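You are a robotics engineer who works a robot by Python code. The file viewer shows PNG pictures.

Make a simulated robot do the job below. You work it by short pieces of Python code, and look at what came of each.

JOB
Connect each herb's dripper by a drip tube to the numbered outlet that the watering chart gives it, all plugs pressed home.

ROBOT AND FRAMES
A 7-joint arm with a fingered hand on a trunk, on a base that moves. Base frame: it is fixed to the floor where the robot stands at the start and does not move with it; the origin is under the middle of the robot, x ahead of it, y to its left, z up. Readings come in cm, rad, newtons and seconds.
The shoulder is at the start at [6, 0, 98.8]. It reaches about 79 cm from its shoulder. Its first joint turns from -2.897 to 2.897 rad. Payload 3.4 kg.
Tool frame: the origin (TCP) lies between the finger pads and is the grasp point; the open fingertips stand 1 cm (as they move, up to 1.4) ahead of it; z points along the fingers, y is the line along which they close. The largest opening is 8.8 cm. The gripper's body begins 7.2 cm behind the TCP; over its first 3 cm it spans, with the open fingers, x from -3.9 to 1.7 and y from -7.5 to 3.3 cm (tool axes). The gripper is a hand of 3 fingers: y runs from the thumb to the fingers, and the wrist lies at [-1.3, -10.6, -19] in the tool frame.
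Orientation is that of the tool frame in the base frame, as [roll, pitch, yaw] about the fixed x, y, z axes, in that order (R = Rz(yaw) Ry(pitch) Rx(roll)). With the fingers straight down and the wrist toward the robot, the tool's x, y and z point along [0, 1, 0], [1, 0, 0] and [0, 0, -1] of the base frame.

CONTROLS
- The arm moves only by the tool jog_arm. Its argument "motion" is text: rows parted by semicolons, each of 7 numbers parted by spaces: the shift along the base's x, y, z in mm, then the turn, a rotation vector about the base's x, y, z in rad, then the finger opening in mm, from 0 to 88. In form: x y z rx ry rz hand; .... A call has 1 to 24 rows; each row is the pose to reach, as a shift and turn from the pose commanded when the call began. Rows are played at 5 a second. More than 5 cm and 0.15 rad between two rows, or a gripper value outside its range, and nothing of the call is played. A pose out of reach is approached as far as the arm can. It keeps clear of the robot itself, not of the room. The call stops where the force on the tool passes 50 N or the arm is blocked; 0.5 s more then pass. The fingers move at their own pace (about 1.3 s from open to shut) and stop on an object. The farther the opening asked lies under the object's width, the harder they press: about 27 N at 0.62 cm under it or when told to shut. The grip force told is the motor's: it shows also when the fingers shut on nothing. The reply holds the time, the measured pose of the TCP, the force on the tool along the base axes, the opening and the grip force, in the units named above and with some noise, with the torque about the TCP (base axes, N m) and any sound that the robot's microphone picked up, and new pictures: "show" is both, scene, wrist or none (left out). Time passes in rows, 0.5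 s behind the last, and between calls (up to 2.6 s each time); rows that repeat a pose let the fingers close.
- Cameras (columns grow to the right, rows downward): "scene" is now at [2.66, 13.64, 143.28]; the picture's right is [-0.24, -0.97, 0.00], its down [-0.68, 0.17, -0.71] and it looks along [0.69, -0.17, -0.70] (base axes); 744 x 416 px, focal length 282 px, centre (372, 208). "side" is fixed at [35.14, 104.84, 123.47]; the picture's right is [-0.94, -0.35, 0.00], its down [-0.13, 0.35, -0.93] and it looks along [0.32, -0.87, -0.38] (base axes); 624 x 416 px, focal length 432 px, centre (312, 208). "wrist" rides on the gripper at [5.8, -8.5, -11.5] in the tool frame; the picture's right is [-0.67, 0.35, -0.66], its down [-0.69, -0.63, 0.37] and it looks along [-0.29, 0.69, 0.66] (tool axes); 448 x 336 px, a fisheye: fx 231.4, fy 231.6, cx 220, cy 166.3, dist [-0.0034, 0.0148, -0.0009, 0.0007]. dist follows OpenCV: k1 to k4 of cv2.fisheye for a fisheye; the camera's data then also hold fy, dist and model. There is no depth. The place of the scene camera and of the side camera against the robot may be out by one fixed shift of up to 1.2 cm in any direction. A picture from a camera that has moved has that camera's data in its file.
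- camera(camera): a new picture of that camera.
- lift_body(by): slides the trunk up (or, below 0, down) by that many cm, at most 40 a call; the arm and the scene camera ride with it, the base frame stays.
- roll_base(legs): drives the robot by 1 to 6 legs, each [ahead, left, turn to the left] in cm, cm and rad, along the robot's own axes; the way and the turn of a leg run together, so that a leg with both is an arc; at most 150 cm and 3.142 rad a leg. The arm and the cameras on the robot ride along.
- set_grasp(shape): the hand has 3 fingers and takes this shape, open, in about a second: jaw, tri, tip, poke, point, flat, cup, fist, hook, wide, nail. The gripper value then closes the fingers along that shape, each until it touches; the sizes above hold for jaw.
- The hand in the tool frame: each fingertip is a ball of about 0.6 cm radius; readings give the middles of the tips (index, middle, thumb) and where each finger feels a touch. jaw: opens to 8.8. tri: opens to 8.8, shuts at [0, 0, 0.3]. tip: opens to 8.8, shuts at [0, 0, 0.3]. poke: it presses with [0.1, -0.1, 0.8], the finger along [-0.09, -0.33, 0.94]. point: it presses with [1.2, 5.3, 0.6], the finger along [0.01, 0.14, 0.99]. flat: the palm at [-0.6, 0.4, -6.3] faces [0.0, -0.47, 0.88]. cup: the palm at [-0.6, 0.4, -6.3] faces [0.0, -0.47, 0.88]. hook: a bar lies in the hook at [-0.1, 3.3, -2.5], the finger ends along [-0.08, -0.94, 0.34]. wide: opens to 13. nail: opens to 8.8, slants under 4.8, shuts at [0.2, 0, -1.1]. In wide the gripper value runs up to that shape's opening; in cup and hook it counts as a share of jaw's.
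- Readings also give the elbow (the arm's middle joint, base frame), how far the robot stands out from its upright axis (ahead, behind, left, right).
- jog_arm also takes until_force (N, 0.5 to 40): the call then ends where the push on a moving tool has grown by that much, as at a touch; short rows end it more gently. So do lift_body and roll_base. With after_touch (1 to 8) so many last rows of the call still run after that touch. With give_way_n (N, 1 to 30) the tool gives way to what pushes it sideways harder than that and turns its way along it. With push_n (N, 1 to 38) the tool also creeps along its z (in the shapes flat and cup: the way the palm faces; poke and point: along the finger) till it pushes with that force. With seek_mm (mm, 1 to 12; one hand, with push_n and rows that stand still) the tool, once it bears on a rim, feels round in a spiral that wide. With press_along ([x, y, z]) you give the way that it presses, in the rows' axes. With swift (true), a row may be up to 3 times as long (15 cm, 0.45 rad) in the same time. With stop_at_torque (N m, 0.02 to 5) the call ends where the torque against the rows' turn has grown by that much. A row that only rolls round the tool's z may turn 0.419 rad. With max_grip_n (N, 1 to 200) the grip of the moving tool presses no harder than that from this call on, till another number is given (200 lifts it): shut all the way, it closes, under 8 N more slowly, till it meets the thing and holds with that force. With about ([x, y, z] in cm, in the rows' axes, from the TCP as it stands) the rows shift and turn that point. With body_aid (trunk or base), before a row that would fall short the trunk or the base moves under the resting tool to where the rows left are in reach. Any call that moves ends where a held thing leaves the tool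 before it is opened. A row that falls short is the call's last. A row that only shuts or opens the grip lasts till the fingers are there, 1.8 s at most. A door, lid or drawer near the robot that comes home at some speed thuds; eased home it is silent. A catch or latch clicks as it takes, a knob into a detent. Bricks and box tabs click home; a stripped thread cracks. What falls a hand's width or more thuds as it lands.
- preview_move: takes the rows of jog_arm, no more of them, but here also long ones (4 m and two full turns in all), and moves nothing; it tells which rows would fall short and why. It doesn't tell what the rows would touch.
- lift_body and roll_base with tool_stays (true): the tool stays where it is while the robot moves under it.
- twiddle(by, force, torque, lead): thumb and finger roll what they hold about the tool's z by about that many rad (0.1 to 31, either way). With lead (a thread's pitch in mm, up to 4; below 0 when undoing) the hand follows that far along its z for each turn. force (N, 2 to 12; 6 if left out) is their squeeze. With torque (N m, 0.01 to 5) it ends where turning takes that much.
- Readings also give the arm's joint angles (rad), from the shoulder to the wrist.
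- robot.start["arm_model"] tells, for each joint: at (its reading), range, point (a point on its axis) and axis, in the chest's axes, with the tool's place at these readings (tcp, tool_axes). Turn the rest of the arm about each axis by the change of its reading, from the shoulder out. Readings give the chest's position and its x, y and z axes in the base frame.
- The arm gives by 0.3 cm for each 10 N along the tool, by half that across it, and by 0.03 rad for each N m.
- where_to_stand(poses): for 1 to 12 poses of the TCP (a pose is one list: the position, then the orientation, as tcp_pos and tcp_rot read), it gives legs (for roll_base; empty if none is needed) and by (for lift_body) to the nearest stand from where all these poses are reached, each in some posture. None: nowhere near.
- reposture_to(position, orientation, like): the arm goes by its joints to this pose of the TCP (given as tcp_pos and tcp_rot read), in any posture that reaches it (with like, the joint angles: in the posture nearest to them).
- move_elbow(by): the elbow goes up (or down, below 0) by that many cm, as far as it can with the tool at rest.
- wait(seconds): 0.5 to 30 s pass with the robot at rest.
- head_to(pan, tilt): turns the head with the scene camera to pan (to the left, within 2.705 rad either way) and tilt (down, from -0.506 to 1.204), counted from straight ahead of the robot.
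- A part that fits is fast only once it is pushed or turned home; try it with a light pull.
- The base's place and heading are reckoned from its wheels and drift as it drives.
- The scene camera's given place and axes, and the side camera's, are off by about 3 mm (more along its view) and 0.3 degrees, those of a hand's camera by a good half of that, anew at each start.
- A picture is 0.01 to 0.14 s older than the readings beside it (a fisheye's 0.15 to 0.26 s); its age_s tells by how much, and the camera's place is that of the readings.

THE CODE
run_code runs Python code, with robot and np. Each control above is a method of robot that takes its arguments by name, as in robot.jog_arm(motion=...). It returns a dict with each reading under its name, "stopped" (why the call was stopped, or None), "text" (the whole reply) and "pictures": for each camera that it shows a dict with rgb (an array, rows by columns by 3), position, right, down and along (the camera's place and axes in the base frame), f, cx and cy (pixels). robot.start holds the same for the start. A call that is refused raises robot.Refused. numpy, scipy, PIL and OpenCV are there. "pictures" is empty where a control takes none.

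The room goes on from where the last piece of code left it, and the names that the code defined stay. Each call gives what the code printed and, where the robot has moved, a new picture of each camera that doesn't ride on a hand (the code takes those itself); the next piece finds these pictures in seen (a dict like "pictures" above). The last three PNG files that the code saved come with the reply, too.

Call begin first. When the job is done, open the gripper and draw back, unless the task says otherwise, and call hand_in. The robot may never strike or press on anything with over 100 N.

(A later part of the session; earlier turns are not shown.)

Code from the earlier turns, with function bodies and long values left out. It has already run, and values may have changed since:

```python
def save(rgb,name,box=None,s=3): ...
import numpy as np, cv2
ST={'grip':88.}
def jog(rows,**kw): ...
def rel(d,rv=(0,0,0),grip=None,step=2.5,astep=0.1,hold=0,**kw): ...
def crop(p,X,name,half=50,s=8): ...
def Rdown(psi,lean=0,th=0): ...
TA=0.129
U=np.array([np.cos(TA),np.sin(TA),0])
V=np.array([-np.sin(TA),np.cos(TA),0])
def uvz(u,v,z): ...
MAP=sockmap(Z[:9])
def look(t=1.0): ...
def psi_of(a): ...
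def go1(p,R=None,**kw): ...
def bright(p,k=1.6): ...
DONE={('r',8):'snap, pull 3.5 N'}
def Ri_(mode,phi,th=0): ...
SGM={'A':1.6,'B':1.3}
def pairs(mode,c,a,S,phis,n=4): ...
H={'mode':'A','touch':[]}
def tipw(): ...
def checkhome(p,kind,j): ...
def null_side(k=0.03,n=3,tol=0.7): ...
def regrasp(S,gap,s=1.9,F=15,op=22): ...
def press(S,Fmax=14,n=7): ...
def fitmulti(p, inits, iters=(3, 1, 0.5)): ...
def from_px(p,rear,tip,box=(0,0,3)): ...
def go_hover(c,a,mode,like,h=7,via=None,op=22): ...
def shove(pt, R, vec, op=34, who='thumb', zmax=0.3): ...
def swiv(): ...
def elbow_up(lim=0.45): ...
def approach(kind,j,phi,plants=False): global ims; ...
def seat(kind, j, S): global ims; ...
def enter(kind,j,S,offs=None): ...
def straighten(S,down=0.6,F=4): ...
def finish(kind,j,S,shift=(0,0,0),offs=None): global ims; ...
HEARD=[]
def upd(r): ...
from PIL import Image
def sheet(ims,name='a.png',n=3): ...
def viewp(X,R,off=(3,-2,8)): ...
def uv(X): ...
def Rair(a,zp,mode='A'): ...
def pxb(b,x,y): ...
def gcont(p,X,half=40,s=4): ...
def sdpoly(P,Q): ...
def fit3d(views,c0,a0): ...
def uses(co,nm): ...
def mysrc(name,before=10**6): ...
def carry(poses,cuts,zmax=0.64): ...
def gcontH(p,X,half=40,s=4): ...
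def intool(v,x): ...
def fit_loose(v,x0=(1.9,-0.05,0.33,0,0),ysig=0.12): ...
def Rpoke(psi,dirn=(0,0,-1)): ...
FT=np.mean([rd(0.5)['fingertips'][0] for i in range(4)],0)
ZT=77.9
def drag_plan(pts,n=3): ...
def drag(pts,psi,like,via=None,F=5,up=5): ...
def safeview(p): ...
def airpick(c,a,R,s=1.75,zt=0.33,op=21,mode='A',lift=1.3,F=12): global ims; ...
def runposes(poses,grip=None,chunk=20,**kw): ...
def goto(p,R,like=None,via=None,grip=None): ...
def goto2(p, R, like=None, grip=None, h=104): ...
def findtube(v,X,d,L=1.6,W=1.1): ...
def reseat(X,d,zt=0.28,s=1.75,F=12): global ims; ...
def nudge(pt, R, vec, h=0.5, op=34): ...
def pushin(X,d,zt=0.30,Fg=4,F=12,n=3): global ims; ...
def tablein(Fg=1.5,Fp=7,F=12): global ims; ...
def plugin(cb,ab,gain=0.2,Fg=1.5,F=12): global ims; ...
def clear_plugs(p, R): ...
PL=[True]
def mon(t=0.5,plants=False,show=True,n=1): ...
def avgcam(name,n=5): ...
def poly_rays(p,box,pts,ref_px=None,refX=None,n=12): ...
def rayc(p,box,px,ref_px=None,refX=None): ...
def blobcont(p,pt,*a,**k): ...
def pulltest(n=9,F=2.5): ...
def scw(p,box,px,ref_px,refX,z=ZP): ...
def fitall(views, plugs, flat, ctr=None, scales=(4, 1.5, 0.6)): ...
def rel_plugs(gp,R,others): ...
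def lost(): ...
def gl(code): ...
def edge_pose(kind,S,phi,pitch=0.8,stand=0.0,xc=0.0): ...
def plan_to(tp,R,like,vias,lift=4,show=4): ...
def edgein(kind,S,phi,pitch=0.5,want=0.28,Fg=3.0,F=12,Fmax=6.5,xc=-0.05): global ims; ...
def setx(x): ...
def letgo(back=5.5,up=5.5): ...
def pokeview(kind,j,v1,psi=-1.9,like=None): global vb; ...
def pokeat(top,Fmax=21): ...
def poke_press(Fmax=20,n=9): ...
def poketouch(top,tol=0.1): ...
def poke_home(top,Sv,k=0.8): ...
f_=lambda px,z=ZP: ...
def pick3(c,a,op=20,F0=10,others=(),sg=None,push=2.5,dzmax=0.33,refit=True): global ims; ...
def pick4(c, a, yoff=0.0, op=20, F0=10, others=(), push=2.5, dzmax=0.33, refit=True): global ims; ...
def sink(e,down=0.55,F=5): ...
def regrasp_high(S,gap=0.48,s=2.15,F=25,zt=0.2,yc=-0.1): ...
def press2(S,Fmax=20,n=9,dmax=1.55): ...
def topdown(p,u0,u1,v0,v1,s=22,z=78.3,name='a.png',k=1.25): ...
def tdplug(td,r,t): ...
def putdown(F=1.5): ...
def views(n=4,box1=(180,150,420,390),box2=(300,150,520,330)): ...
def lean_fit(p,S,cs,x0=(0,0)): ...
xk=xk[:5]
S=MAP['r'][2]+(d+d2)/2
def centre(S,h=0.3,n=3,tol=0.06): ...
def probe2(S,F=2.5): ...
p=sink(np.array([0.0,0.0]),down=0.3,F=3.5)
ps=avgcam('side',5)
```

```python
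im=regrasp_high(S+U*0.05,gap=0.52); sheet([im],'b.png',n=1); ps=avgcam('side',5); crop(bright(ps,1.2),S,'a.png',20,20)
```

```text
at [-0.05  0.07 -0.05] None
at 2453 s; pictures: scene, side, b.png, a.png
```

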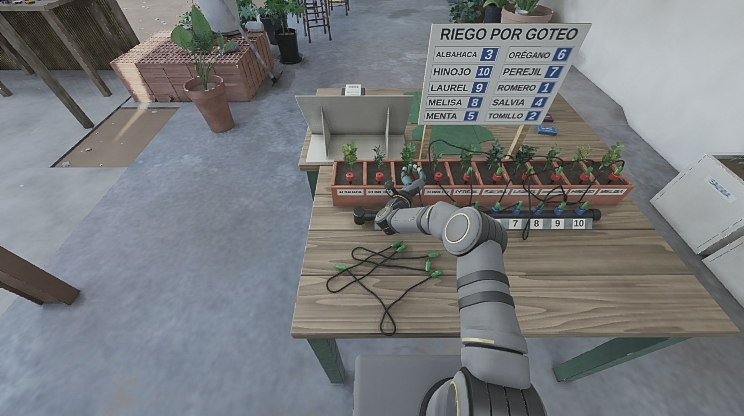

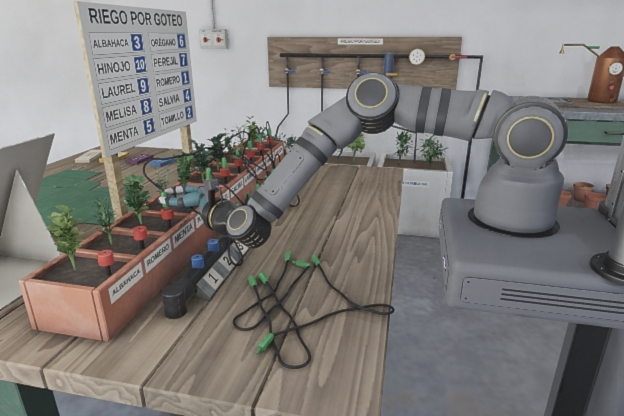

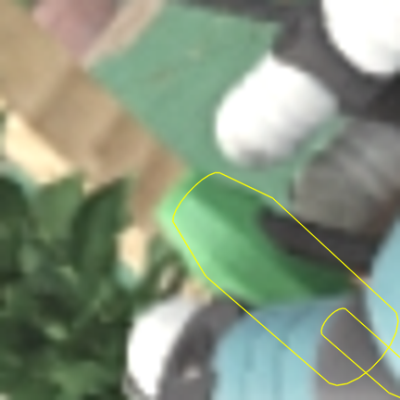

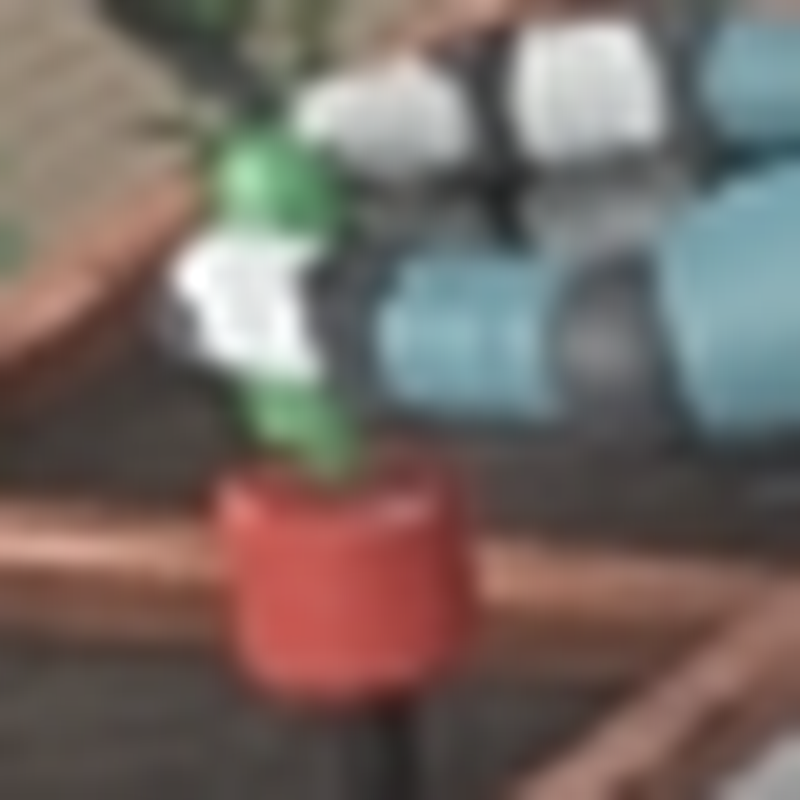

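```python
rel(ST['R'][:,2]*0.1)
r=jog([[0]*7]*5,max_grip_n=10); print(r['width'],r.get('touch'),r['wrist_force']); p=look(0.6); print(ST['r']['mean force'])
sheet([intool(p,[2.11,-0.1,0.3,0,0])],'b.png',n=1); ps=avgcam('side',5); crop(bright(ps,1.2),S,'a.png',20,20)
```

```text
0.74 [[0.46, 0.37, 0.32], [-0.96, 0.52, 0.39], [0.02, -0.67, 0.16]] [-0.3, -0.9, 1.9]
[-0.35, -0.77, 1.43]
at 2456 s; pictures: scene, side, b.png, a.png
```

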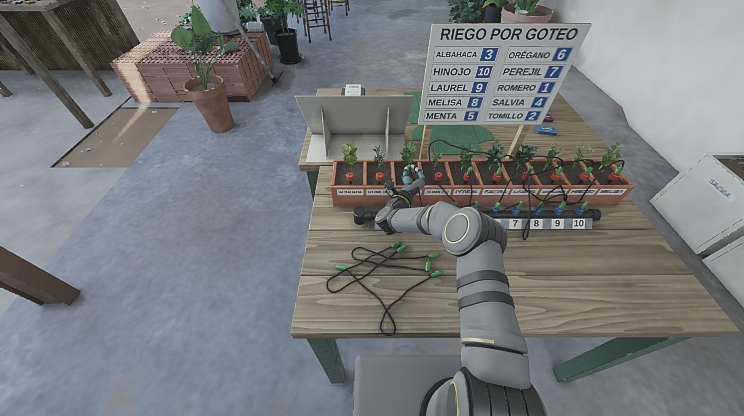

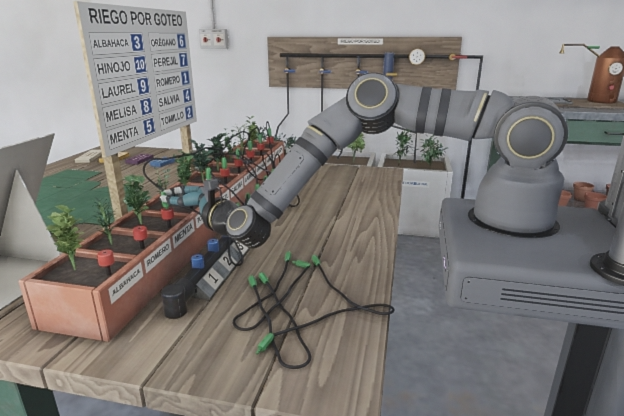

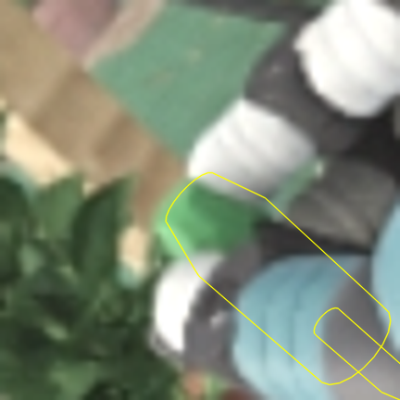

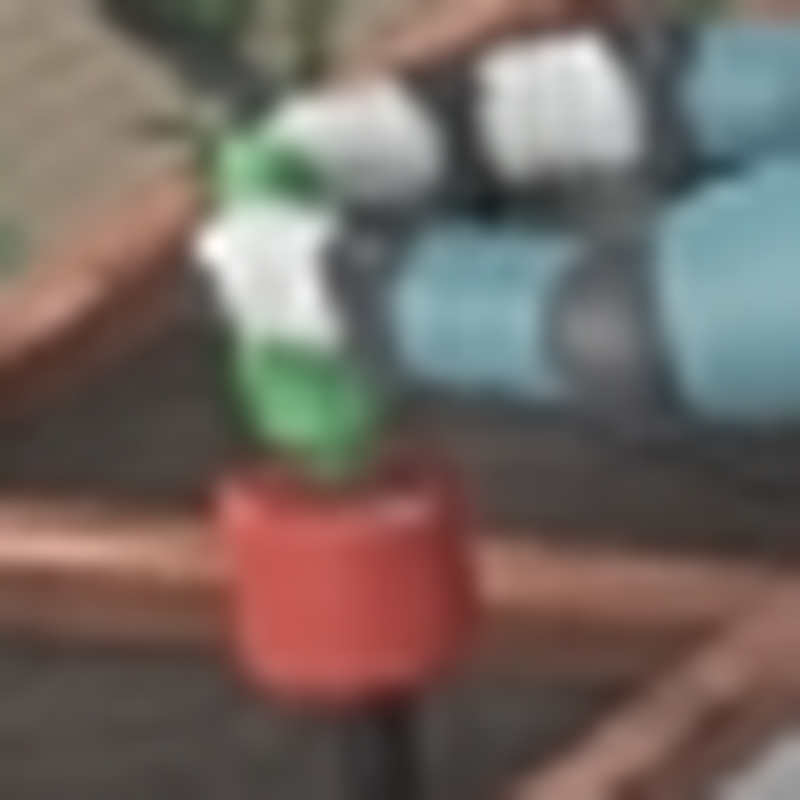

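```python
setx([2.11,-0.1,0.33,0,0]); rel(-ST['R'][:,2]*0.12); r=jog([[0]*7]*4,max_grip_n=25); print(r['width'],r.get('touch')); p=look(0.5); H['snap']=False; ims=[intool(p,H['x'][:5])]
ok=press2(S); print('snap',ok,HEARD[-2:]); p=look(0.5); crop(avgcam('side',5),S,'c.png',20,20); sheet(ims+[intool(p,H['x'][:5])],n=2)
```

```text
0.5 [[0.38, 0.45, 0.32], [-0.67, 0.58, 0.46], [-0.06, -0.71, 0.2]]
  press [ 0.16 -0.05  4.71] depth 0.52 0.49 [0.51, -0.72, -0.05]
  press [-0.21 -0.37  7.56] depth 0.74 0.49 [0.38, -0.7, 0.06]
  press [-0.63 -0.91 10.06] depth 0.63 0.49 [0.43, -0.71, 0.1]
  press [-0.19 -0.8   9.86] depth 0.90 0.49 [0.48, -0.72, 0.07]
   ** heard snap 2462.9
  press [-0.52 -1.44 10.84] depth 1.28 0.49 [0.45, -0.7, 0.06]
snap True [(2331.4, 'snap'), (2462.9, 'snap')]
at 2464 s; pictures: scene, side, c.png, a.png
```

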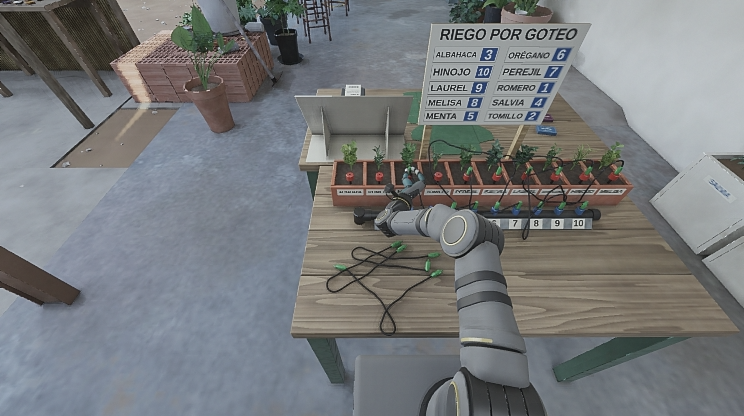

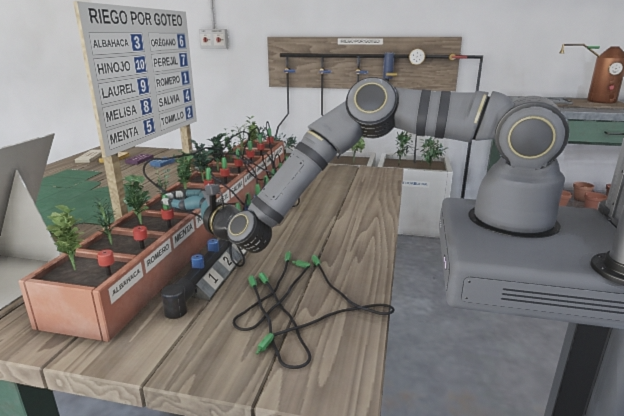

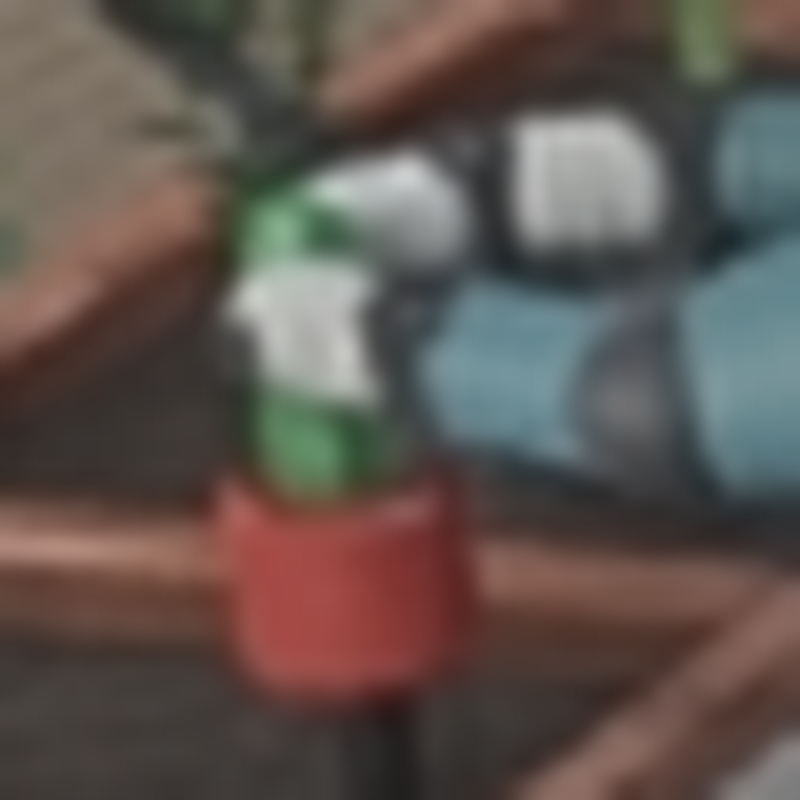

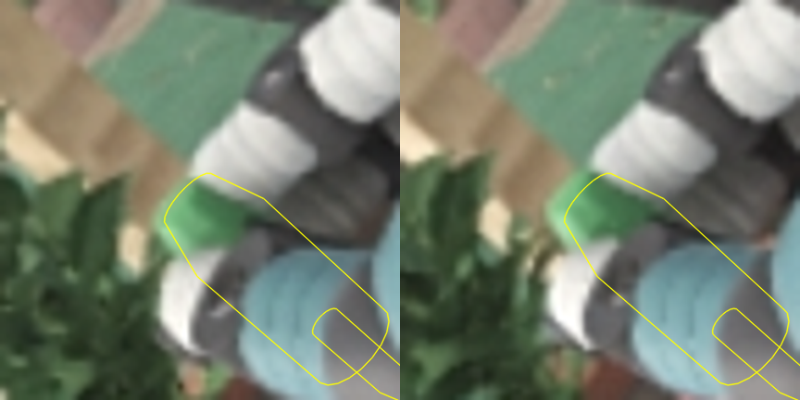

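```python
p=letgo(back=5.5,up=7); im=checkhome(p,'r',2); DONE[('r',2)]='snap'; PL[0]=False; sheet([im],n=1); save(bright(p,1.3)['rgb'],'b.png',None,2.2)
```

```text
gap of r 2 = 0.09
at 2470 s; pictures: scene, side, a.png, b.png
```

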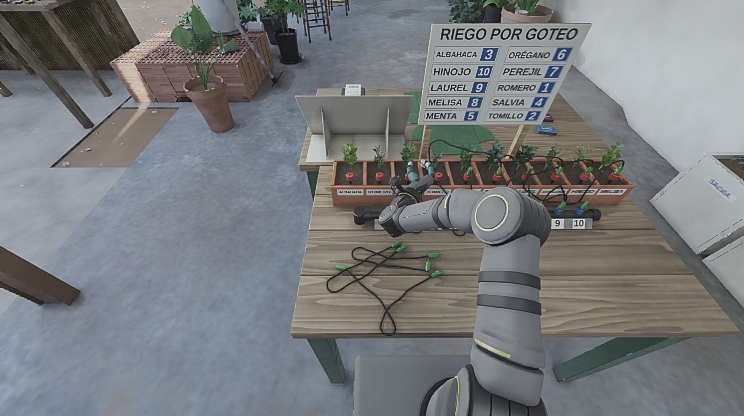

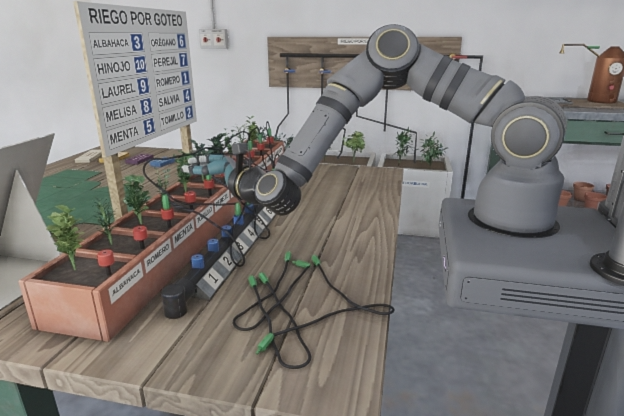

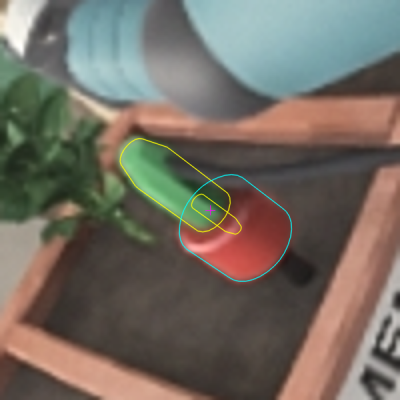

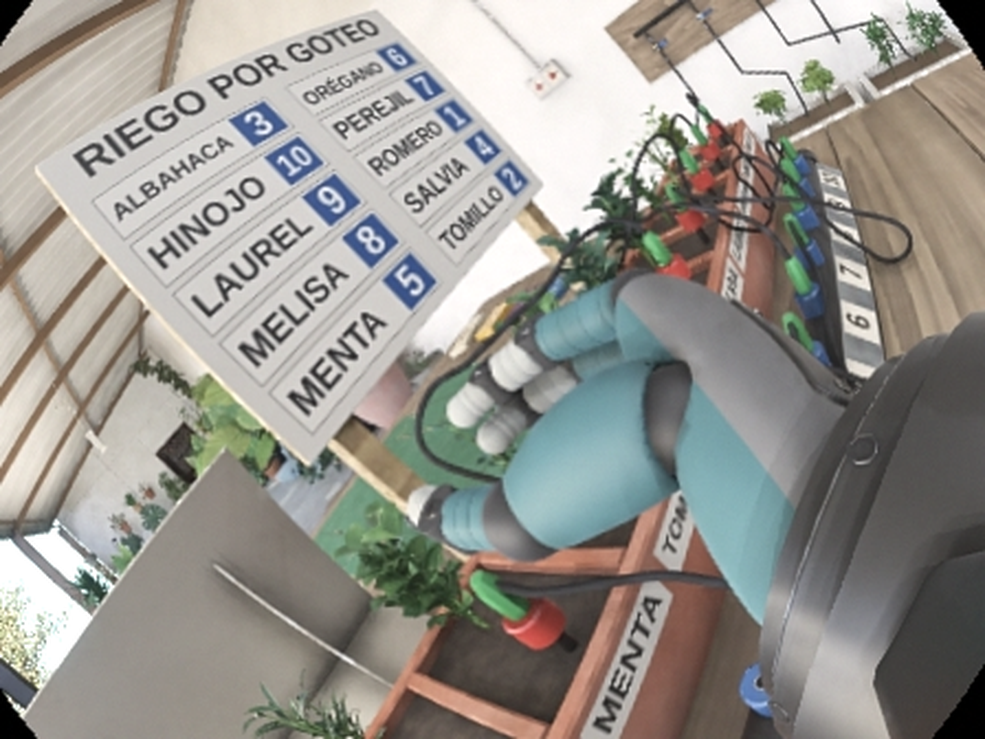

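```python
rel([0,0,3]-U*10); va=goto2(uvz(80,12,100),Rdown(-1.44,0.2),grip=22); save(bright(va,1.3)['rgb'],'b.png',None,2.6)
v1=goto2(uvz(68,22,96),Rdown(-1.44,0.55)); td=topdown(v1,48,86,8,58,23); print(ST['q'])
```

```text
joint path: lowest z, farthest u (np.float64(100.4), np.float64(93.0))
q [ 0.28  0.52  0.03  1.46  0.15  0.74 -0.36]
goto q [ 0.04  0.34  0.    1.82  0.01  0.88 -0.05] 0 0.74
travel rows 10 clear 9.6 end [64.75 30.26 96.  ]
[ 0.06  0.35  0.02  1.81 -0.    0.89 -0.05]
at 2483 s; pictures: scene, side, b.png, a.png
```

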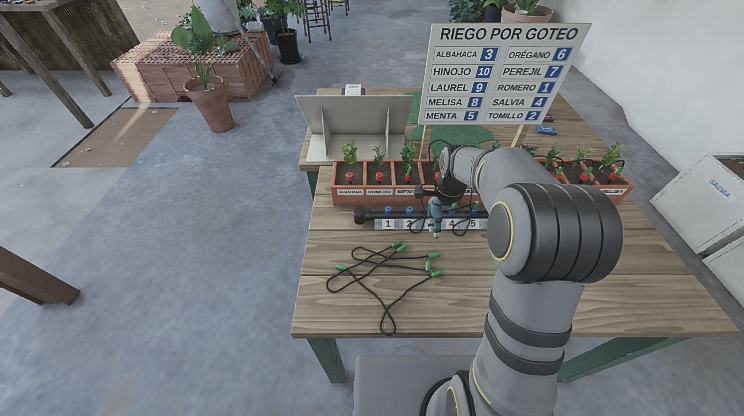

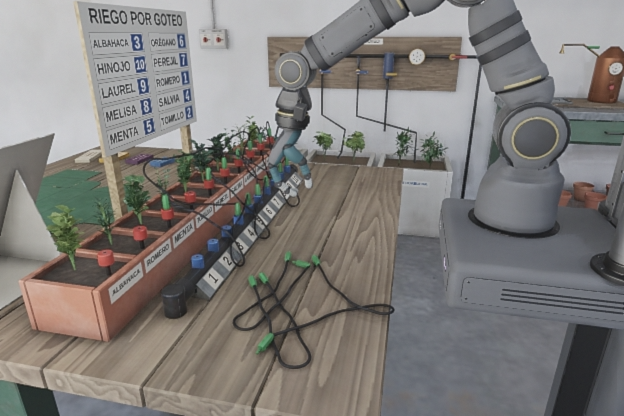

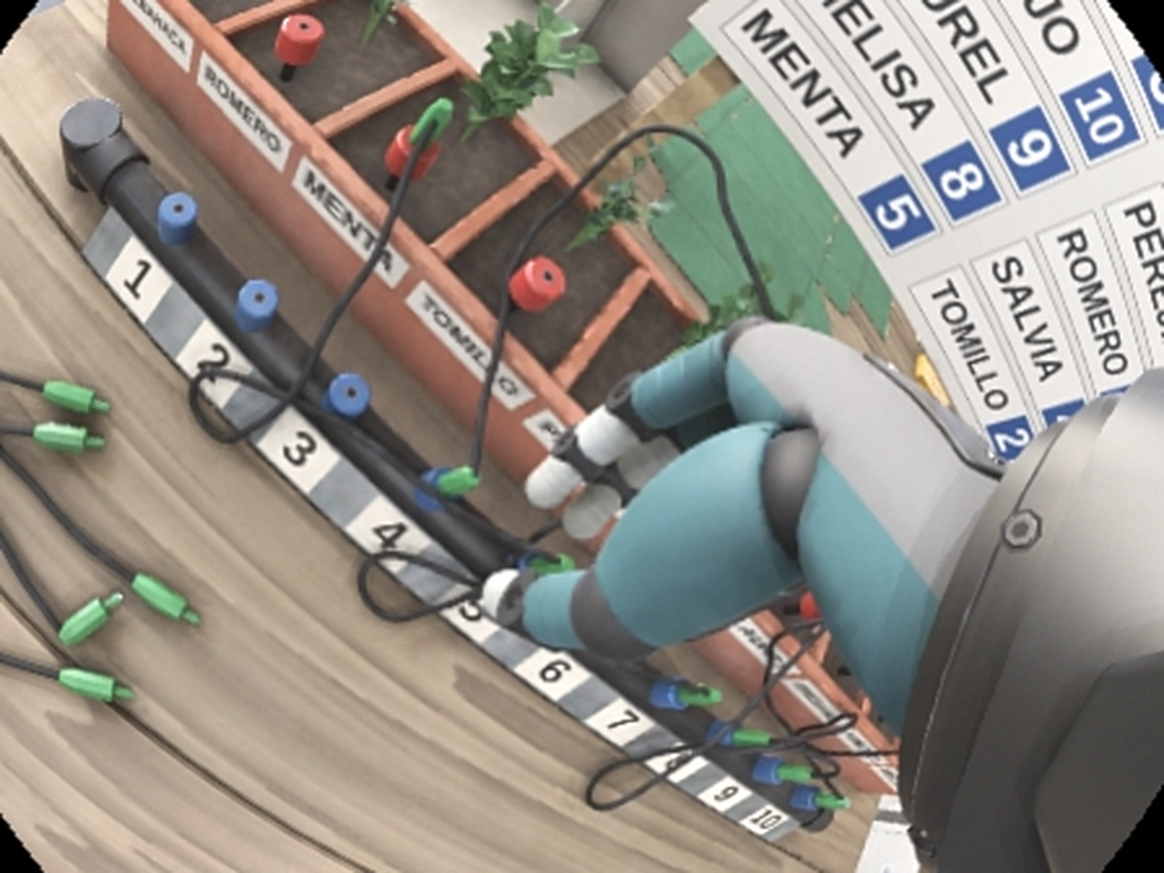

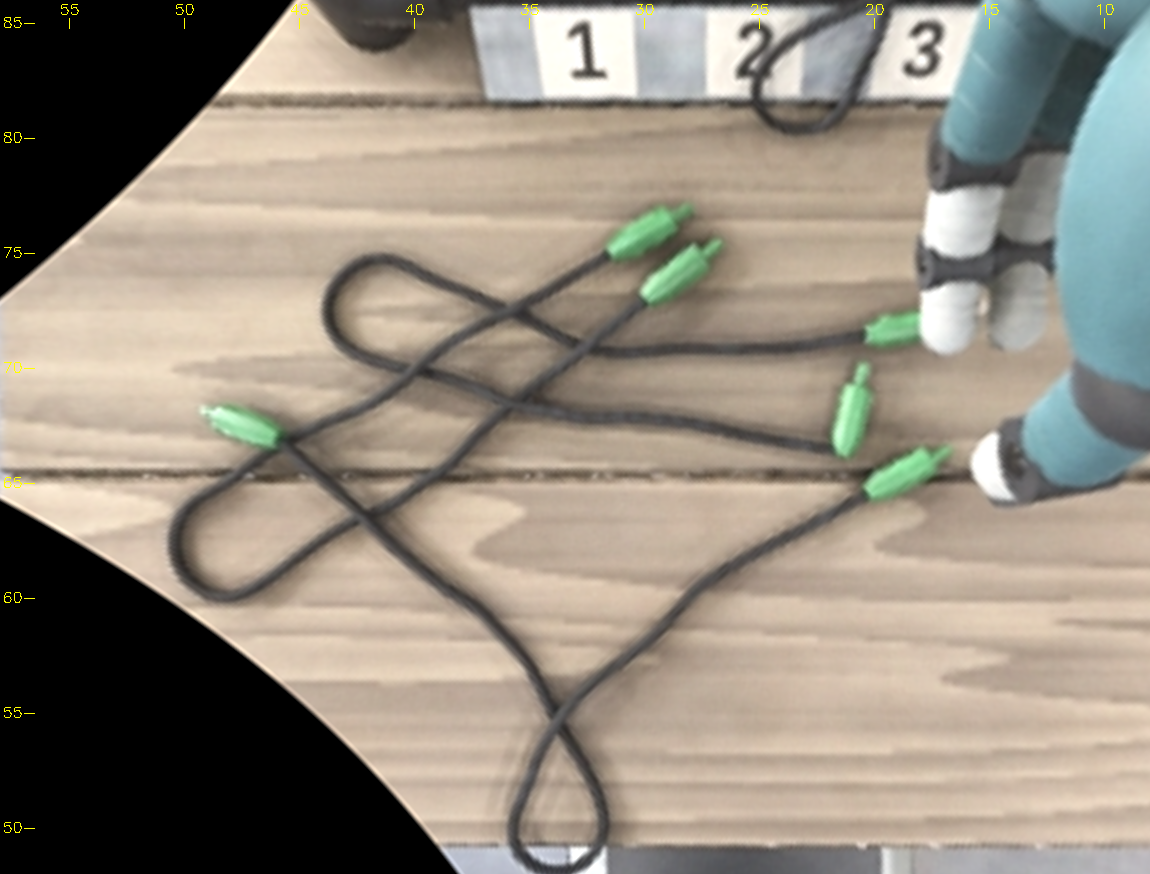

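```python
cL,aL=tdplug(td,(866,495),(949,448)); c3f,a3f=tdplug(td,(844,457),(864,363)); print(uv(cL),psi_of(aL),uv(c3f))
d1=[uvz(67.1,18.9,ZT),uvz(63.6,16.6,ZT)]; o=drag_plan(d1,6)
```

```text
[65.97 17.8  78.57] -0.9313066677205308 [69.08 20.73 78.57]
(np.float64(1.6447146858550892), np.float64(0.05), array([ 0.47,  0.88,  0.  ,  1.58,  0.86,  1.38, -2.42]), np.float64(0.41))
(np.float64(1.747484270087496), np.float64(0.4), array([ 0.39,  1.01,  0.  ,  1.31,  0.66,  1.61, -2.47]), np.float64(0.39))
(np.float64(1.8497421673782644), np.float64(-0.65), array([ 0.55,  0.62,  0.  ,  2.11, -1.7 , -0.98,  0.6 ]), np.float64(0.41))
(np.float64(1.862103304080101), np.float64(-3.1), array([-0.35,  0.72, -0.  ,  1.89,  2.16, -1.23, -0.42]), np.float64(0.52))
(np.float64(1.8928249033153575), np.float64(-0.3), array([ 0.53,  0.74,  0.  ,  1.85,  1.1 ,  1.17, -2.44]), np.float64(0.35))
(np.float64(1.9364075711569146), np.float64(-0.3), array([ 0.53,  0.74,  0.  ,  1.85, -2.04, -1.17,  0.7 ]), np.float64(0.66))
at 2483 s; pictures: none, as the robot has not moved
```

```python
r=robot.set_grasp(shape='poke'); upd(r); ST['grip']=88; look()
psi=-0.3; Rp=Rpoke(psi); P0=np.r_[d1[0][:2],ZT+0.7]-Rp@FT
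v=goto2(P0+[0,0,6],Rp,like=[-2.04,-1.17,0.7]); print(ST['q'])
im=drag(d1,psi,like=ST['q'][4:],up=7)
rel(-U*1-V*3); v1=look(); td=topdown(v1,52,78,8,38,36); Image.fromarray(np.asarray(im)).save('b.png')
```

```text
joint path: lowest z, farthest u (np.float64(101.4), np.float64(90.5))
q [ 0.53  0.81  0.01  1.83 -2.03 -1.15  0.66]
[ 0.53  0.81  0.01  1.83 -2.03 -1.15  0.66]
touch dz -0.20 [[0.12, -0.25, 0.66], None, None] [0.19, 0.08, 0.82]
[63.55 16.58 78.57] [0.21, 0.16, 0.28] None
at 2506 s; pictures: scene, side, a.png, b.png
```

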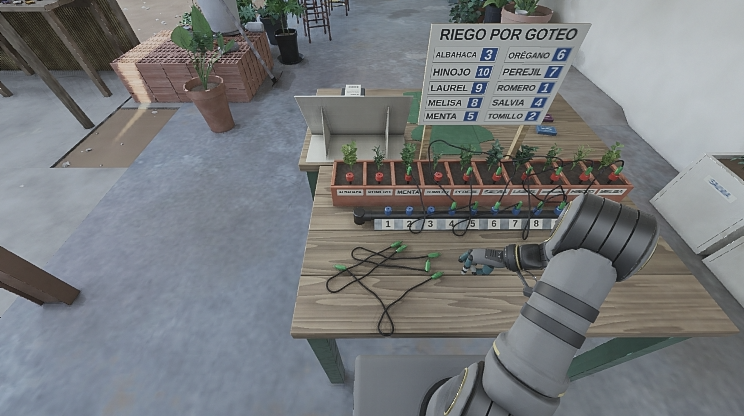

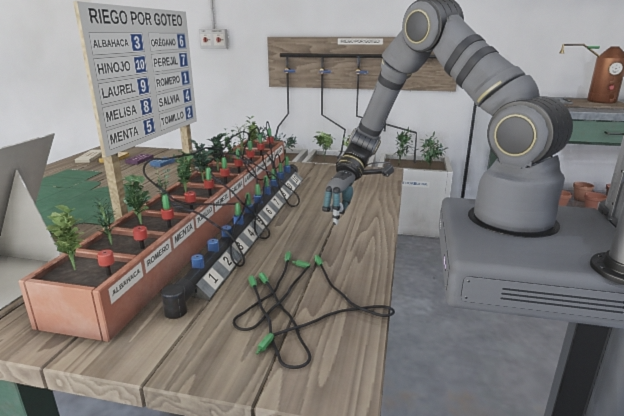

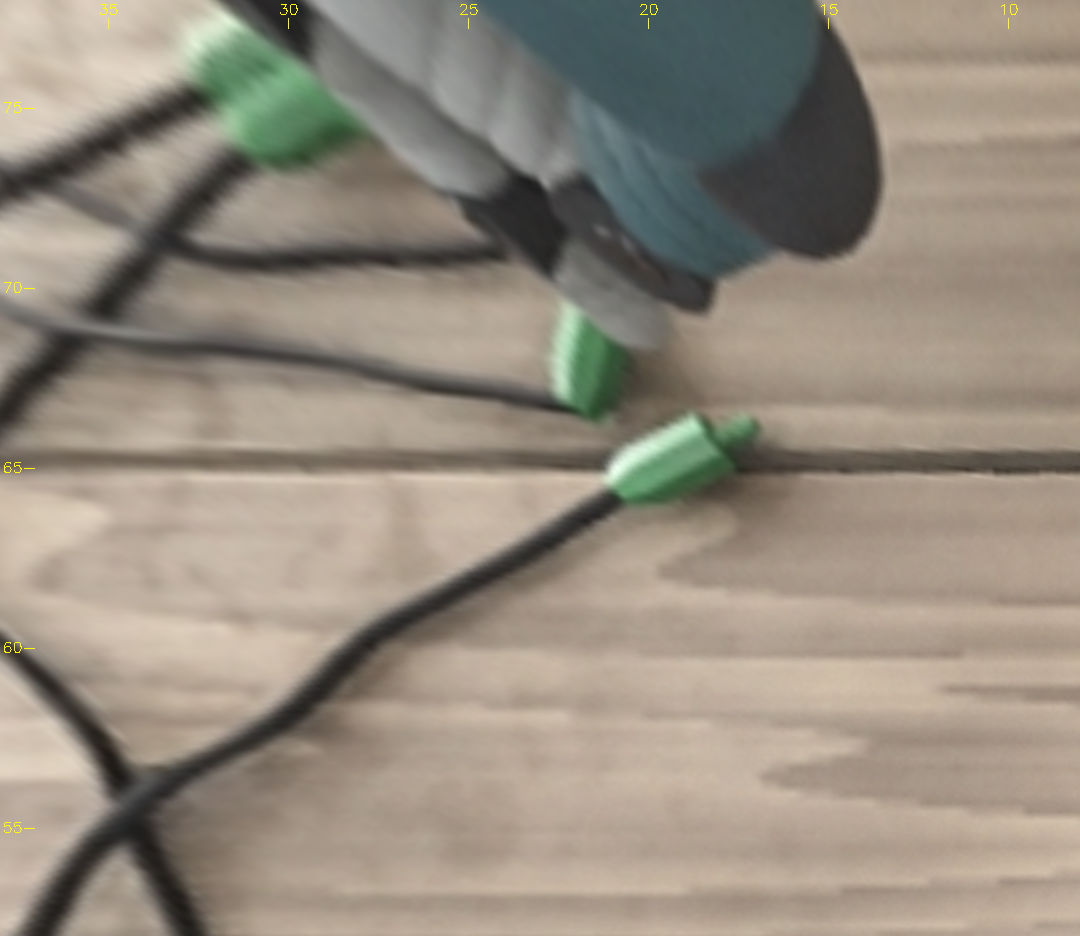

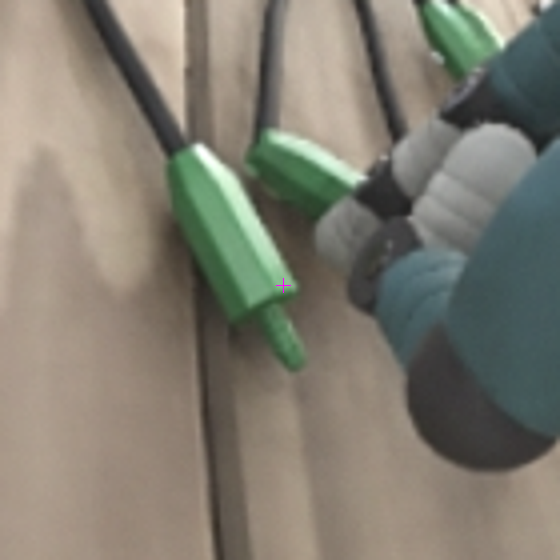

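```python
d1=[uvz(67.1,19.5,ZT),uvz(64.5,19.7,ZT),uvz(61.8,19.9,ZT)]
im=drag(d1,psi,like=ST['q'][4:],up=7)
rel(U*2-V*3); v1=look(); td=topdown(v1,52,78,8,38,36); Image.fromarray(np.asarray(im)).save('b.png')
```

```text
goto q [ 0.51  0.81  0.    1.84 -2.01 -1.14  0.65] 0 0.73
travel rows 16 clear 9.8 end [64.29 27.36 84.81]
touch dz -0.29 [[0.23, 0.01, 0.82], None, None] [-0.19, -0.1, 1.01]
[64.53 19.65 78.36] [0.55, -0.07, 1.47] None
[61.81 20.   78.4 ] [0.92, 0.53, 1.19] None
at 2526 s; pictures: scene, side, a.png, b.png
```

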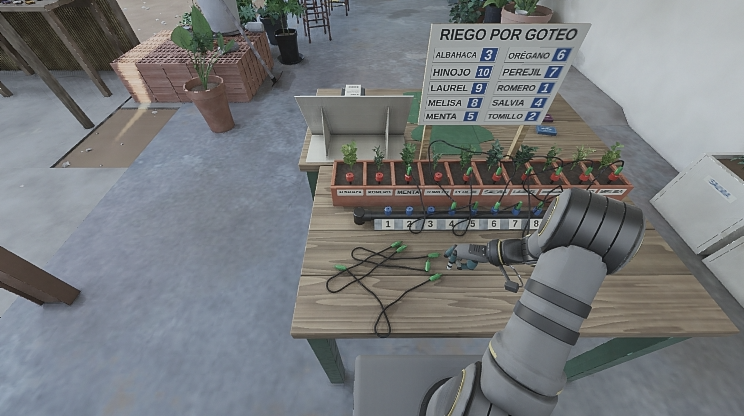

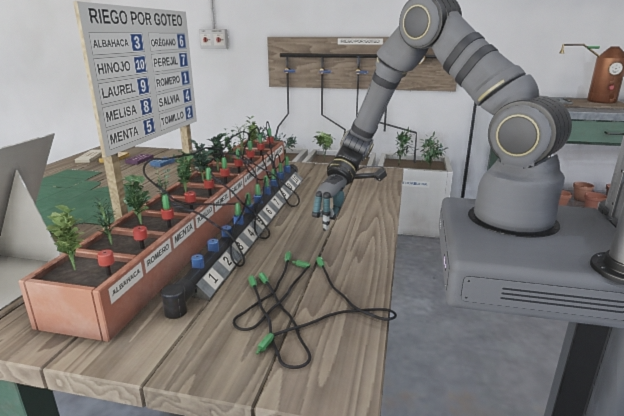

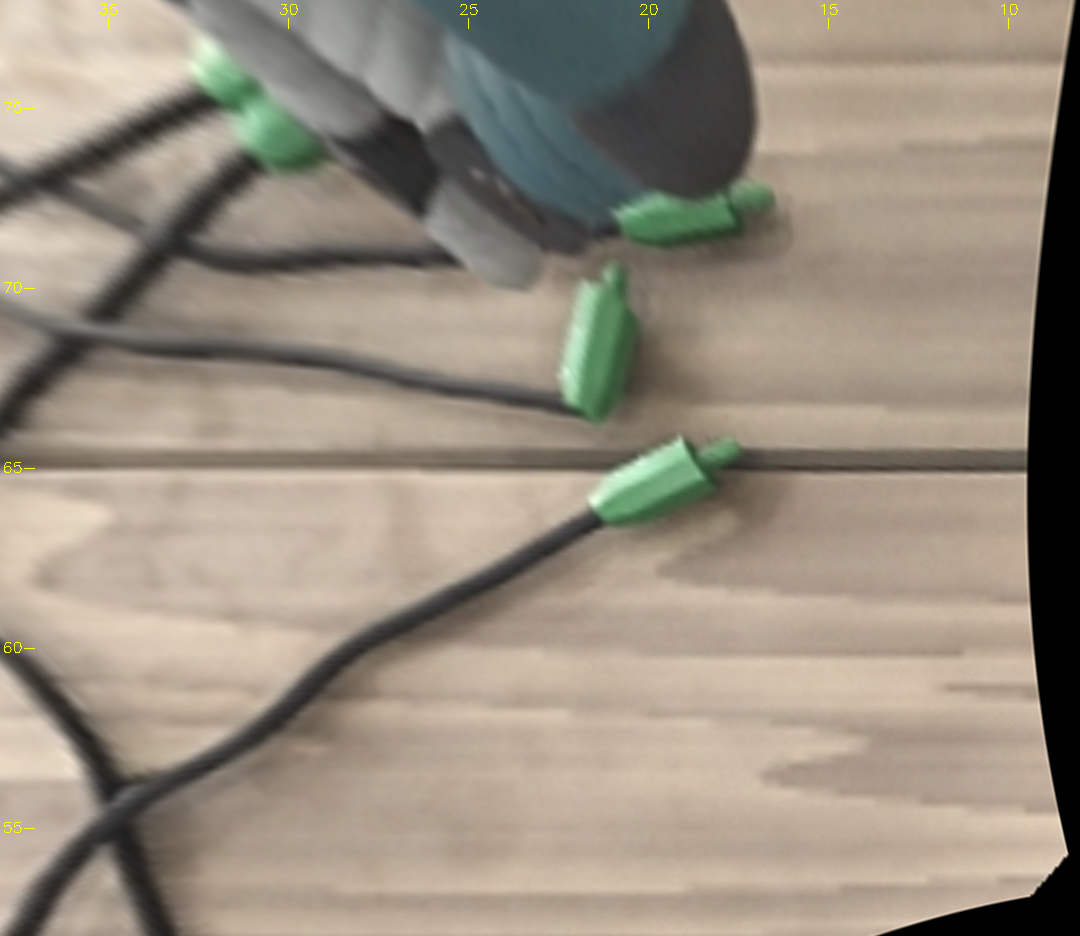

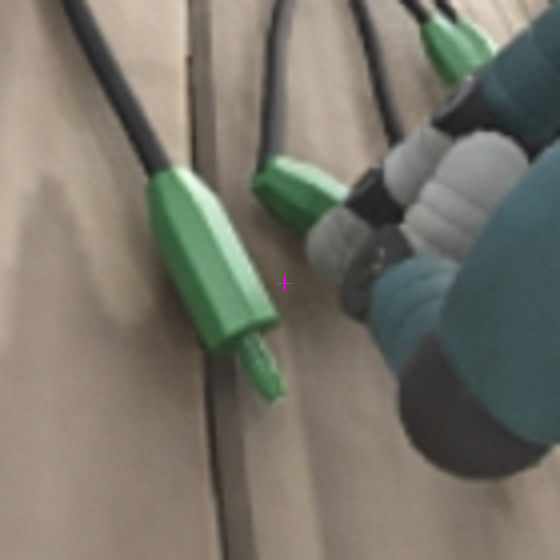

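```python
d1=[uvz(67.3,19.5,ZT),uvz(67.3,22,ZT),uvz(67.8,24.3,ZT)]
Rp=Rpoke(psi); go1(np.r_[d1[0][:2],ZT+0.7]-Rp@FT+[0,0,5],Rp)
im=drag(d1,psi,like=ST['q'][4:],up=7)
rel(U*1-V*8); v1=look(); td=topdown(v1,52,78,8,38,36); Image.fromarray(np.asarray(im)).save('b.png')
```

```text
touch dz -0.18 [[0.17, 0.11, 0.72], None, None] [0.5, 0.43, 1.6]
[67.4  21.97 78.59] [0.44, 0.13, -0.18] None
[67.71 24.34 78.47] [0.29, -0.32, 0.73] None
at 2541 s; pictures: scene, side, a.png, b.png
```

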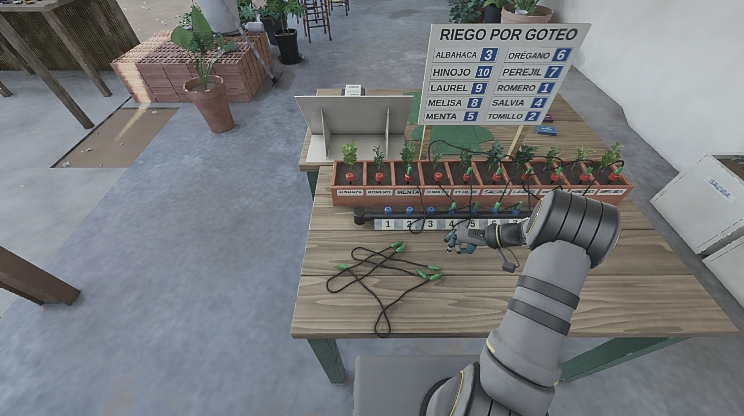

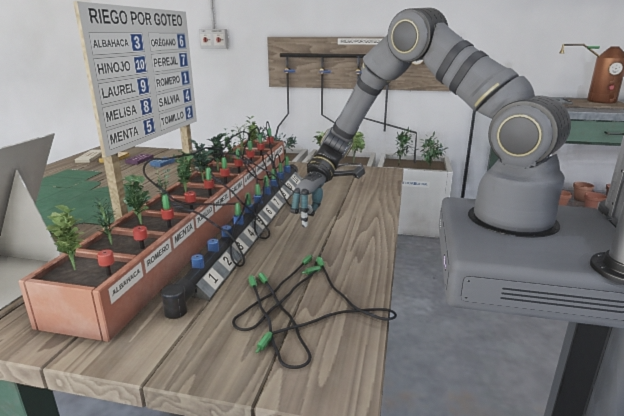

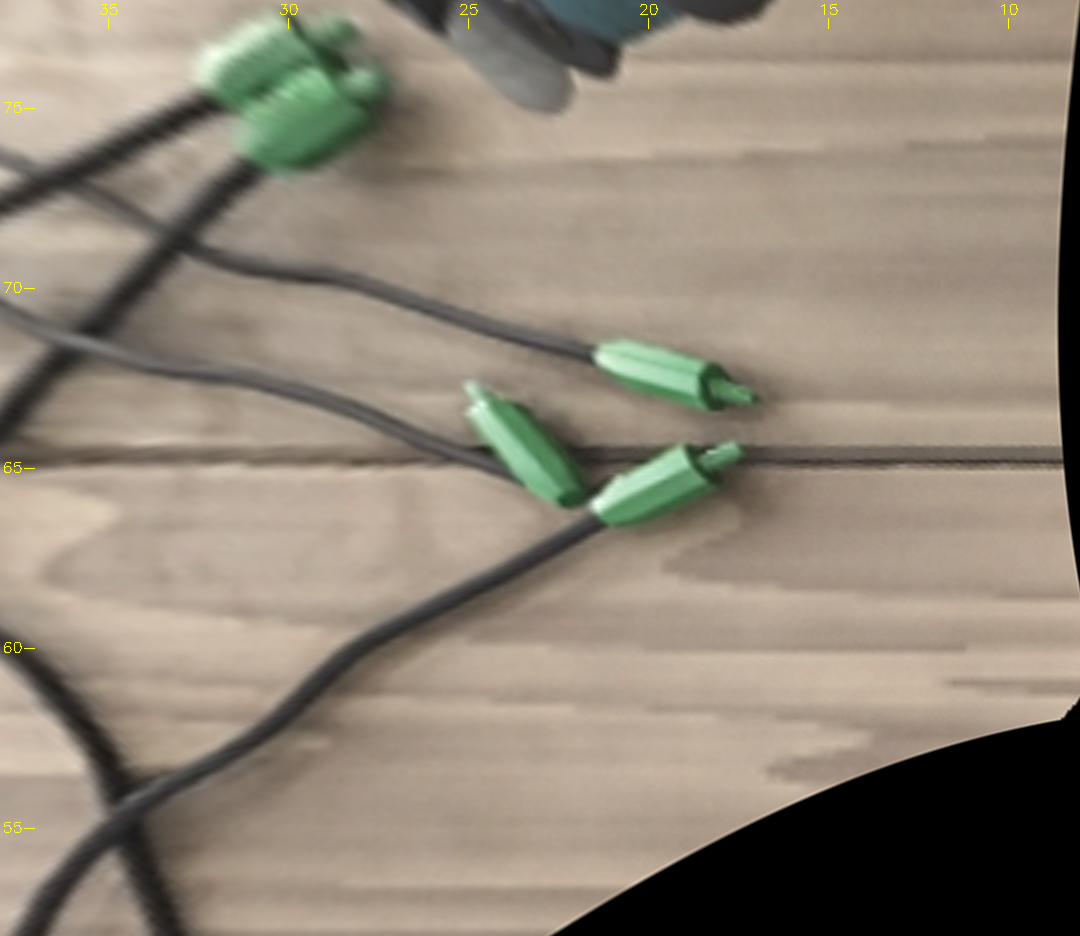

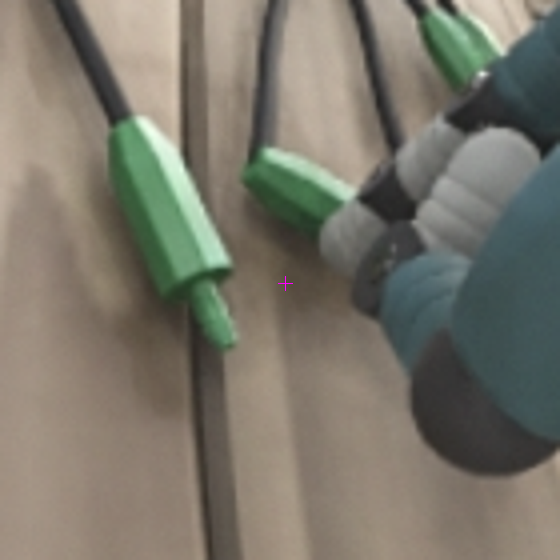

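```python
d1=[uvz(66.4,20.6,ZT),uvz(65.7,19.4,ZT),uvz(64.4,18.9,ZT),uvz(62.9,19.0,ZT),uvz(61.5,19.8,ZT)]
Rp=Rpoke(psi); go1(np.r_[d1[0][:2],ZT+0.7]-Rp@FT+[0,0,5],Rp)
im=drag(d1,psi,like=ST['q'][4:],up=7)
rel(U*5-V*4); v1=look(); td=topdown(v1,52,78,8,38,36); Image.fromarray(np.asarray(im)).save('b.png')
```

```text
touch dz -0.05 [[0.12, 0.14, 0.78], None, None] [0.18, -0.37, 1.29]
[65.84 19.31 78.6 ] [0.18, -0.14, -0.04] None
[64.15 18.99 78.62] [-0.11, -0.76, 0.03] None
[63.06 18.88 78.89] [0.23, -0.24, -0.08] None
[61.52 19.88 78.71] [-0.13, 0.27, -0.09] None
at 2559 s; pictures: scene, side, a.png, b.png
```

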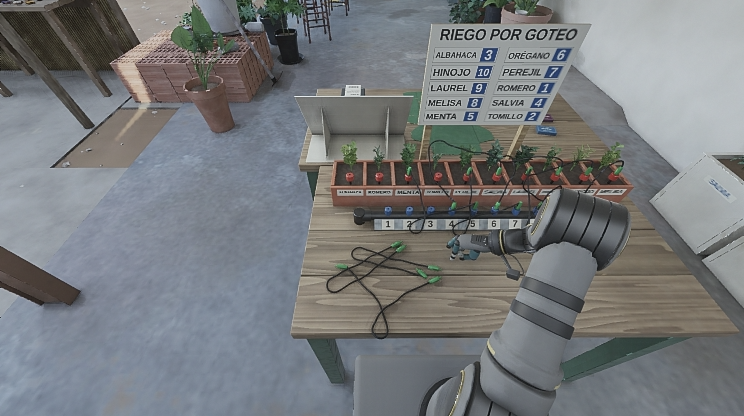

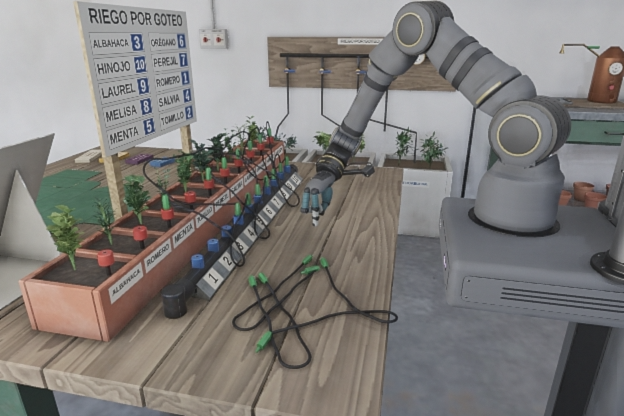

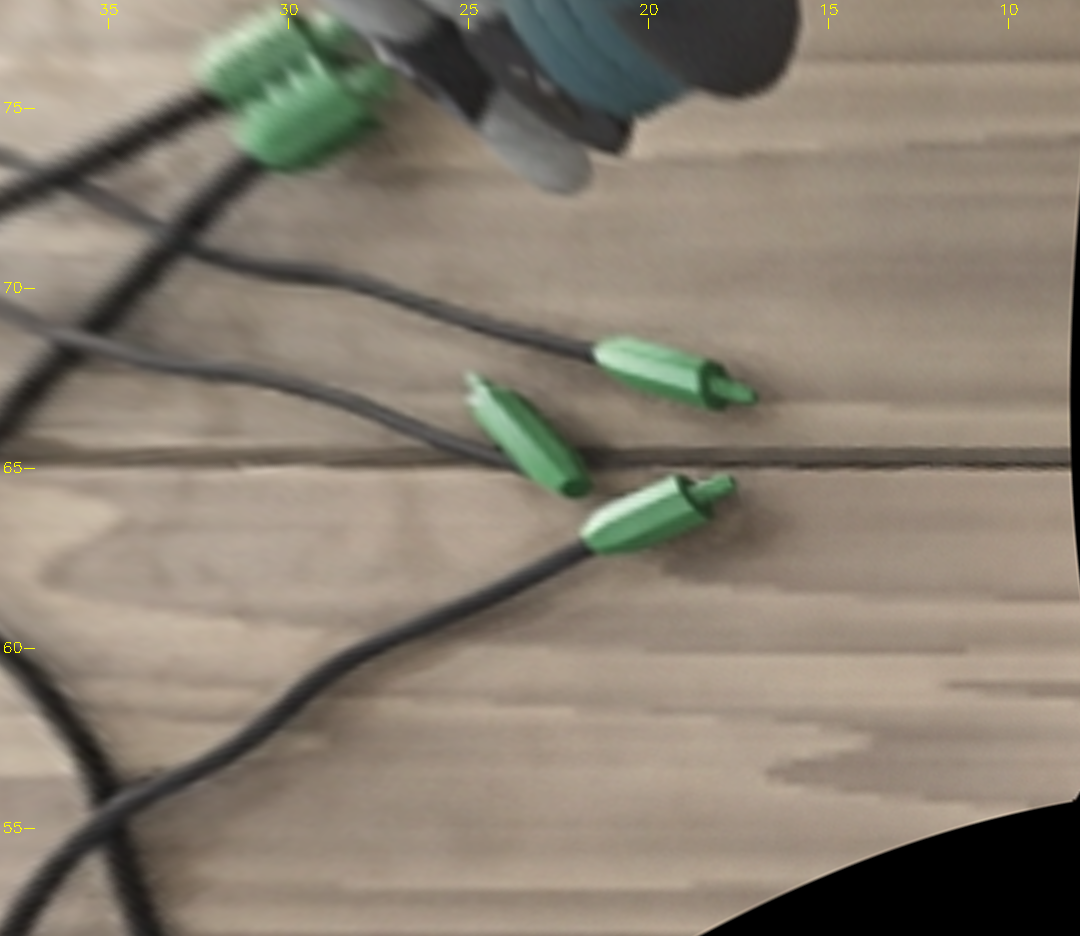

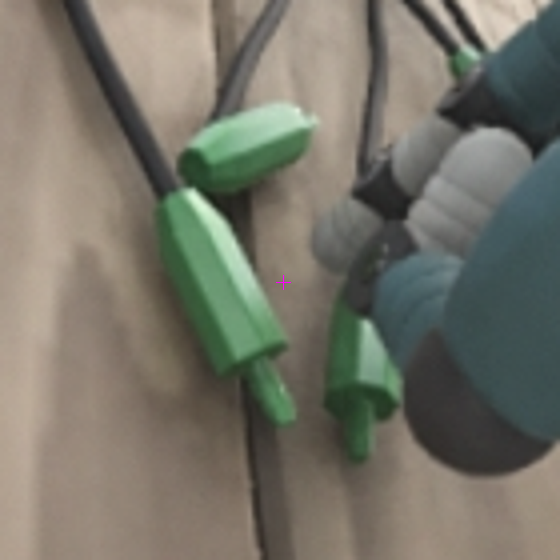

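```python
cL,aL=tdplug(td,(585,540),(736,483)); c3b,a3b=tdplug(td,(596,354),(757,398)); c3f,a3f=tdplug(td,(577,490),(470,378))
rel([0,0,4]); r=robot.set_grasp(shape='jaw'); upd(r); ST['grip']=88; jog([[0,0,0,0,0,0,22]]*3); look()
o=pairs('A',cL-U*2.7-V*1.2,aL,MAP['r'][3],(0.15,0.3,0.0,-0.15),n=6)
print([clear_plugs(MAP['r'][3]+[0,0,1.6],Ri_('A',TA+f)) for f in (-0.15,0,0.15,0.3)]); print(SGM, mysrc('intool'), mysrc('hand_pose'))
```

```text
wd grasp 26.3 23.8 ins [49.3, 48.5, 50.7, 52.6]
[(np.float64(2.08), ('b', 3, 3.0)), (np.float64(0.94), ('b', 3, 3.0)), (np.float64(0.6), ('b', 3, 3.0)), (np.float64(0.6), ('b', 3, 3.0))]
{'A': 1.6, 'B': 1.3} def intool(v,x): 
    H['mode']='A'; c_,a_=hand_pose(np.array(x)); return overlay(bright(toolcam(v),1.3),[(c_,a_)],half=36,s=6,ctr=np.array([0.6,0,0.3])) def hand_pose(x):
    # x: point of the axis at the thumb (3), yaw, pitch -> front face centre, axis (tool frame)
    sgn=1 if H['mode']=='B' else -1
    a=unit([sgn,sgn*x[3],sgn*x[4]]); return np.array([0,x[1],x[2]])+a*x[0],a
at 2564 s; pictures: scene, side
```

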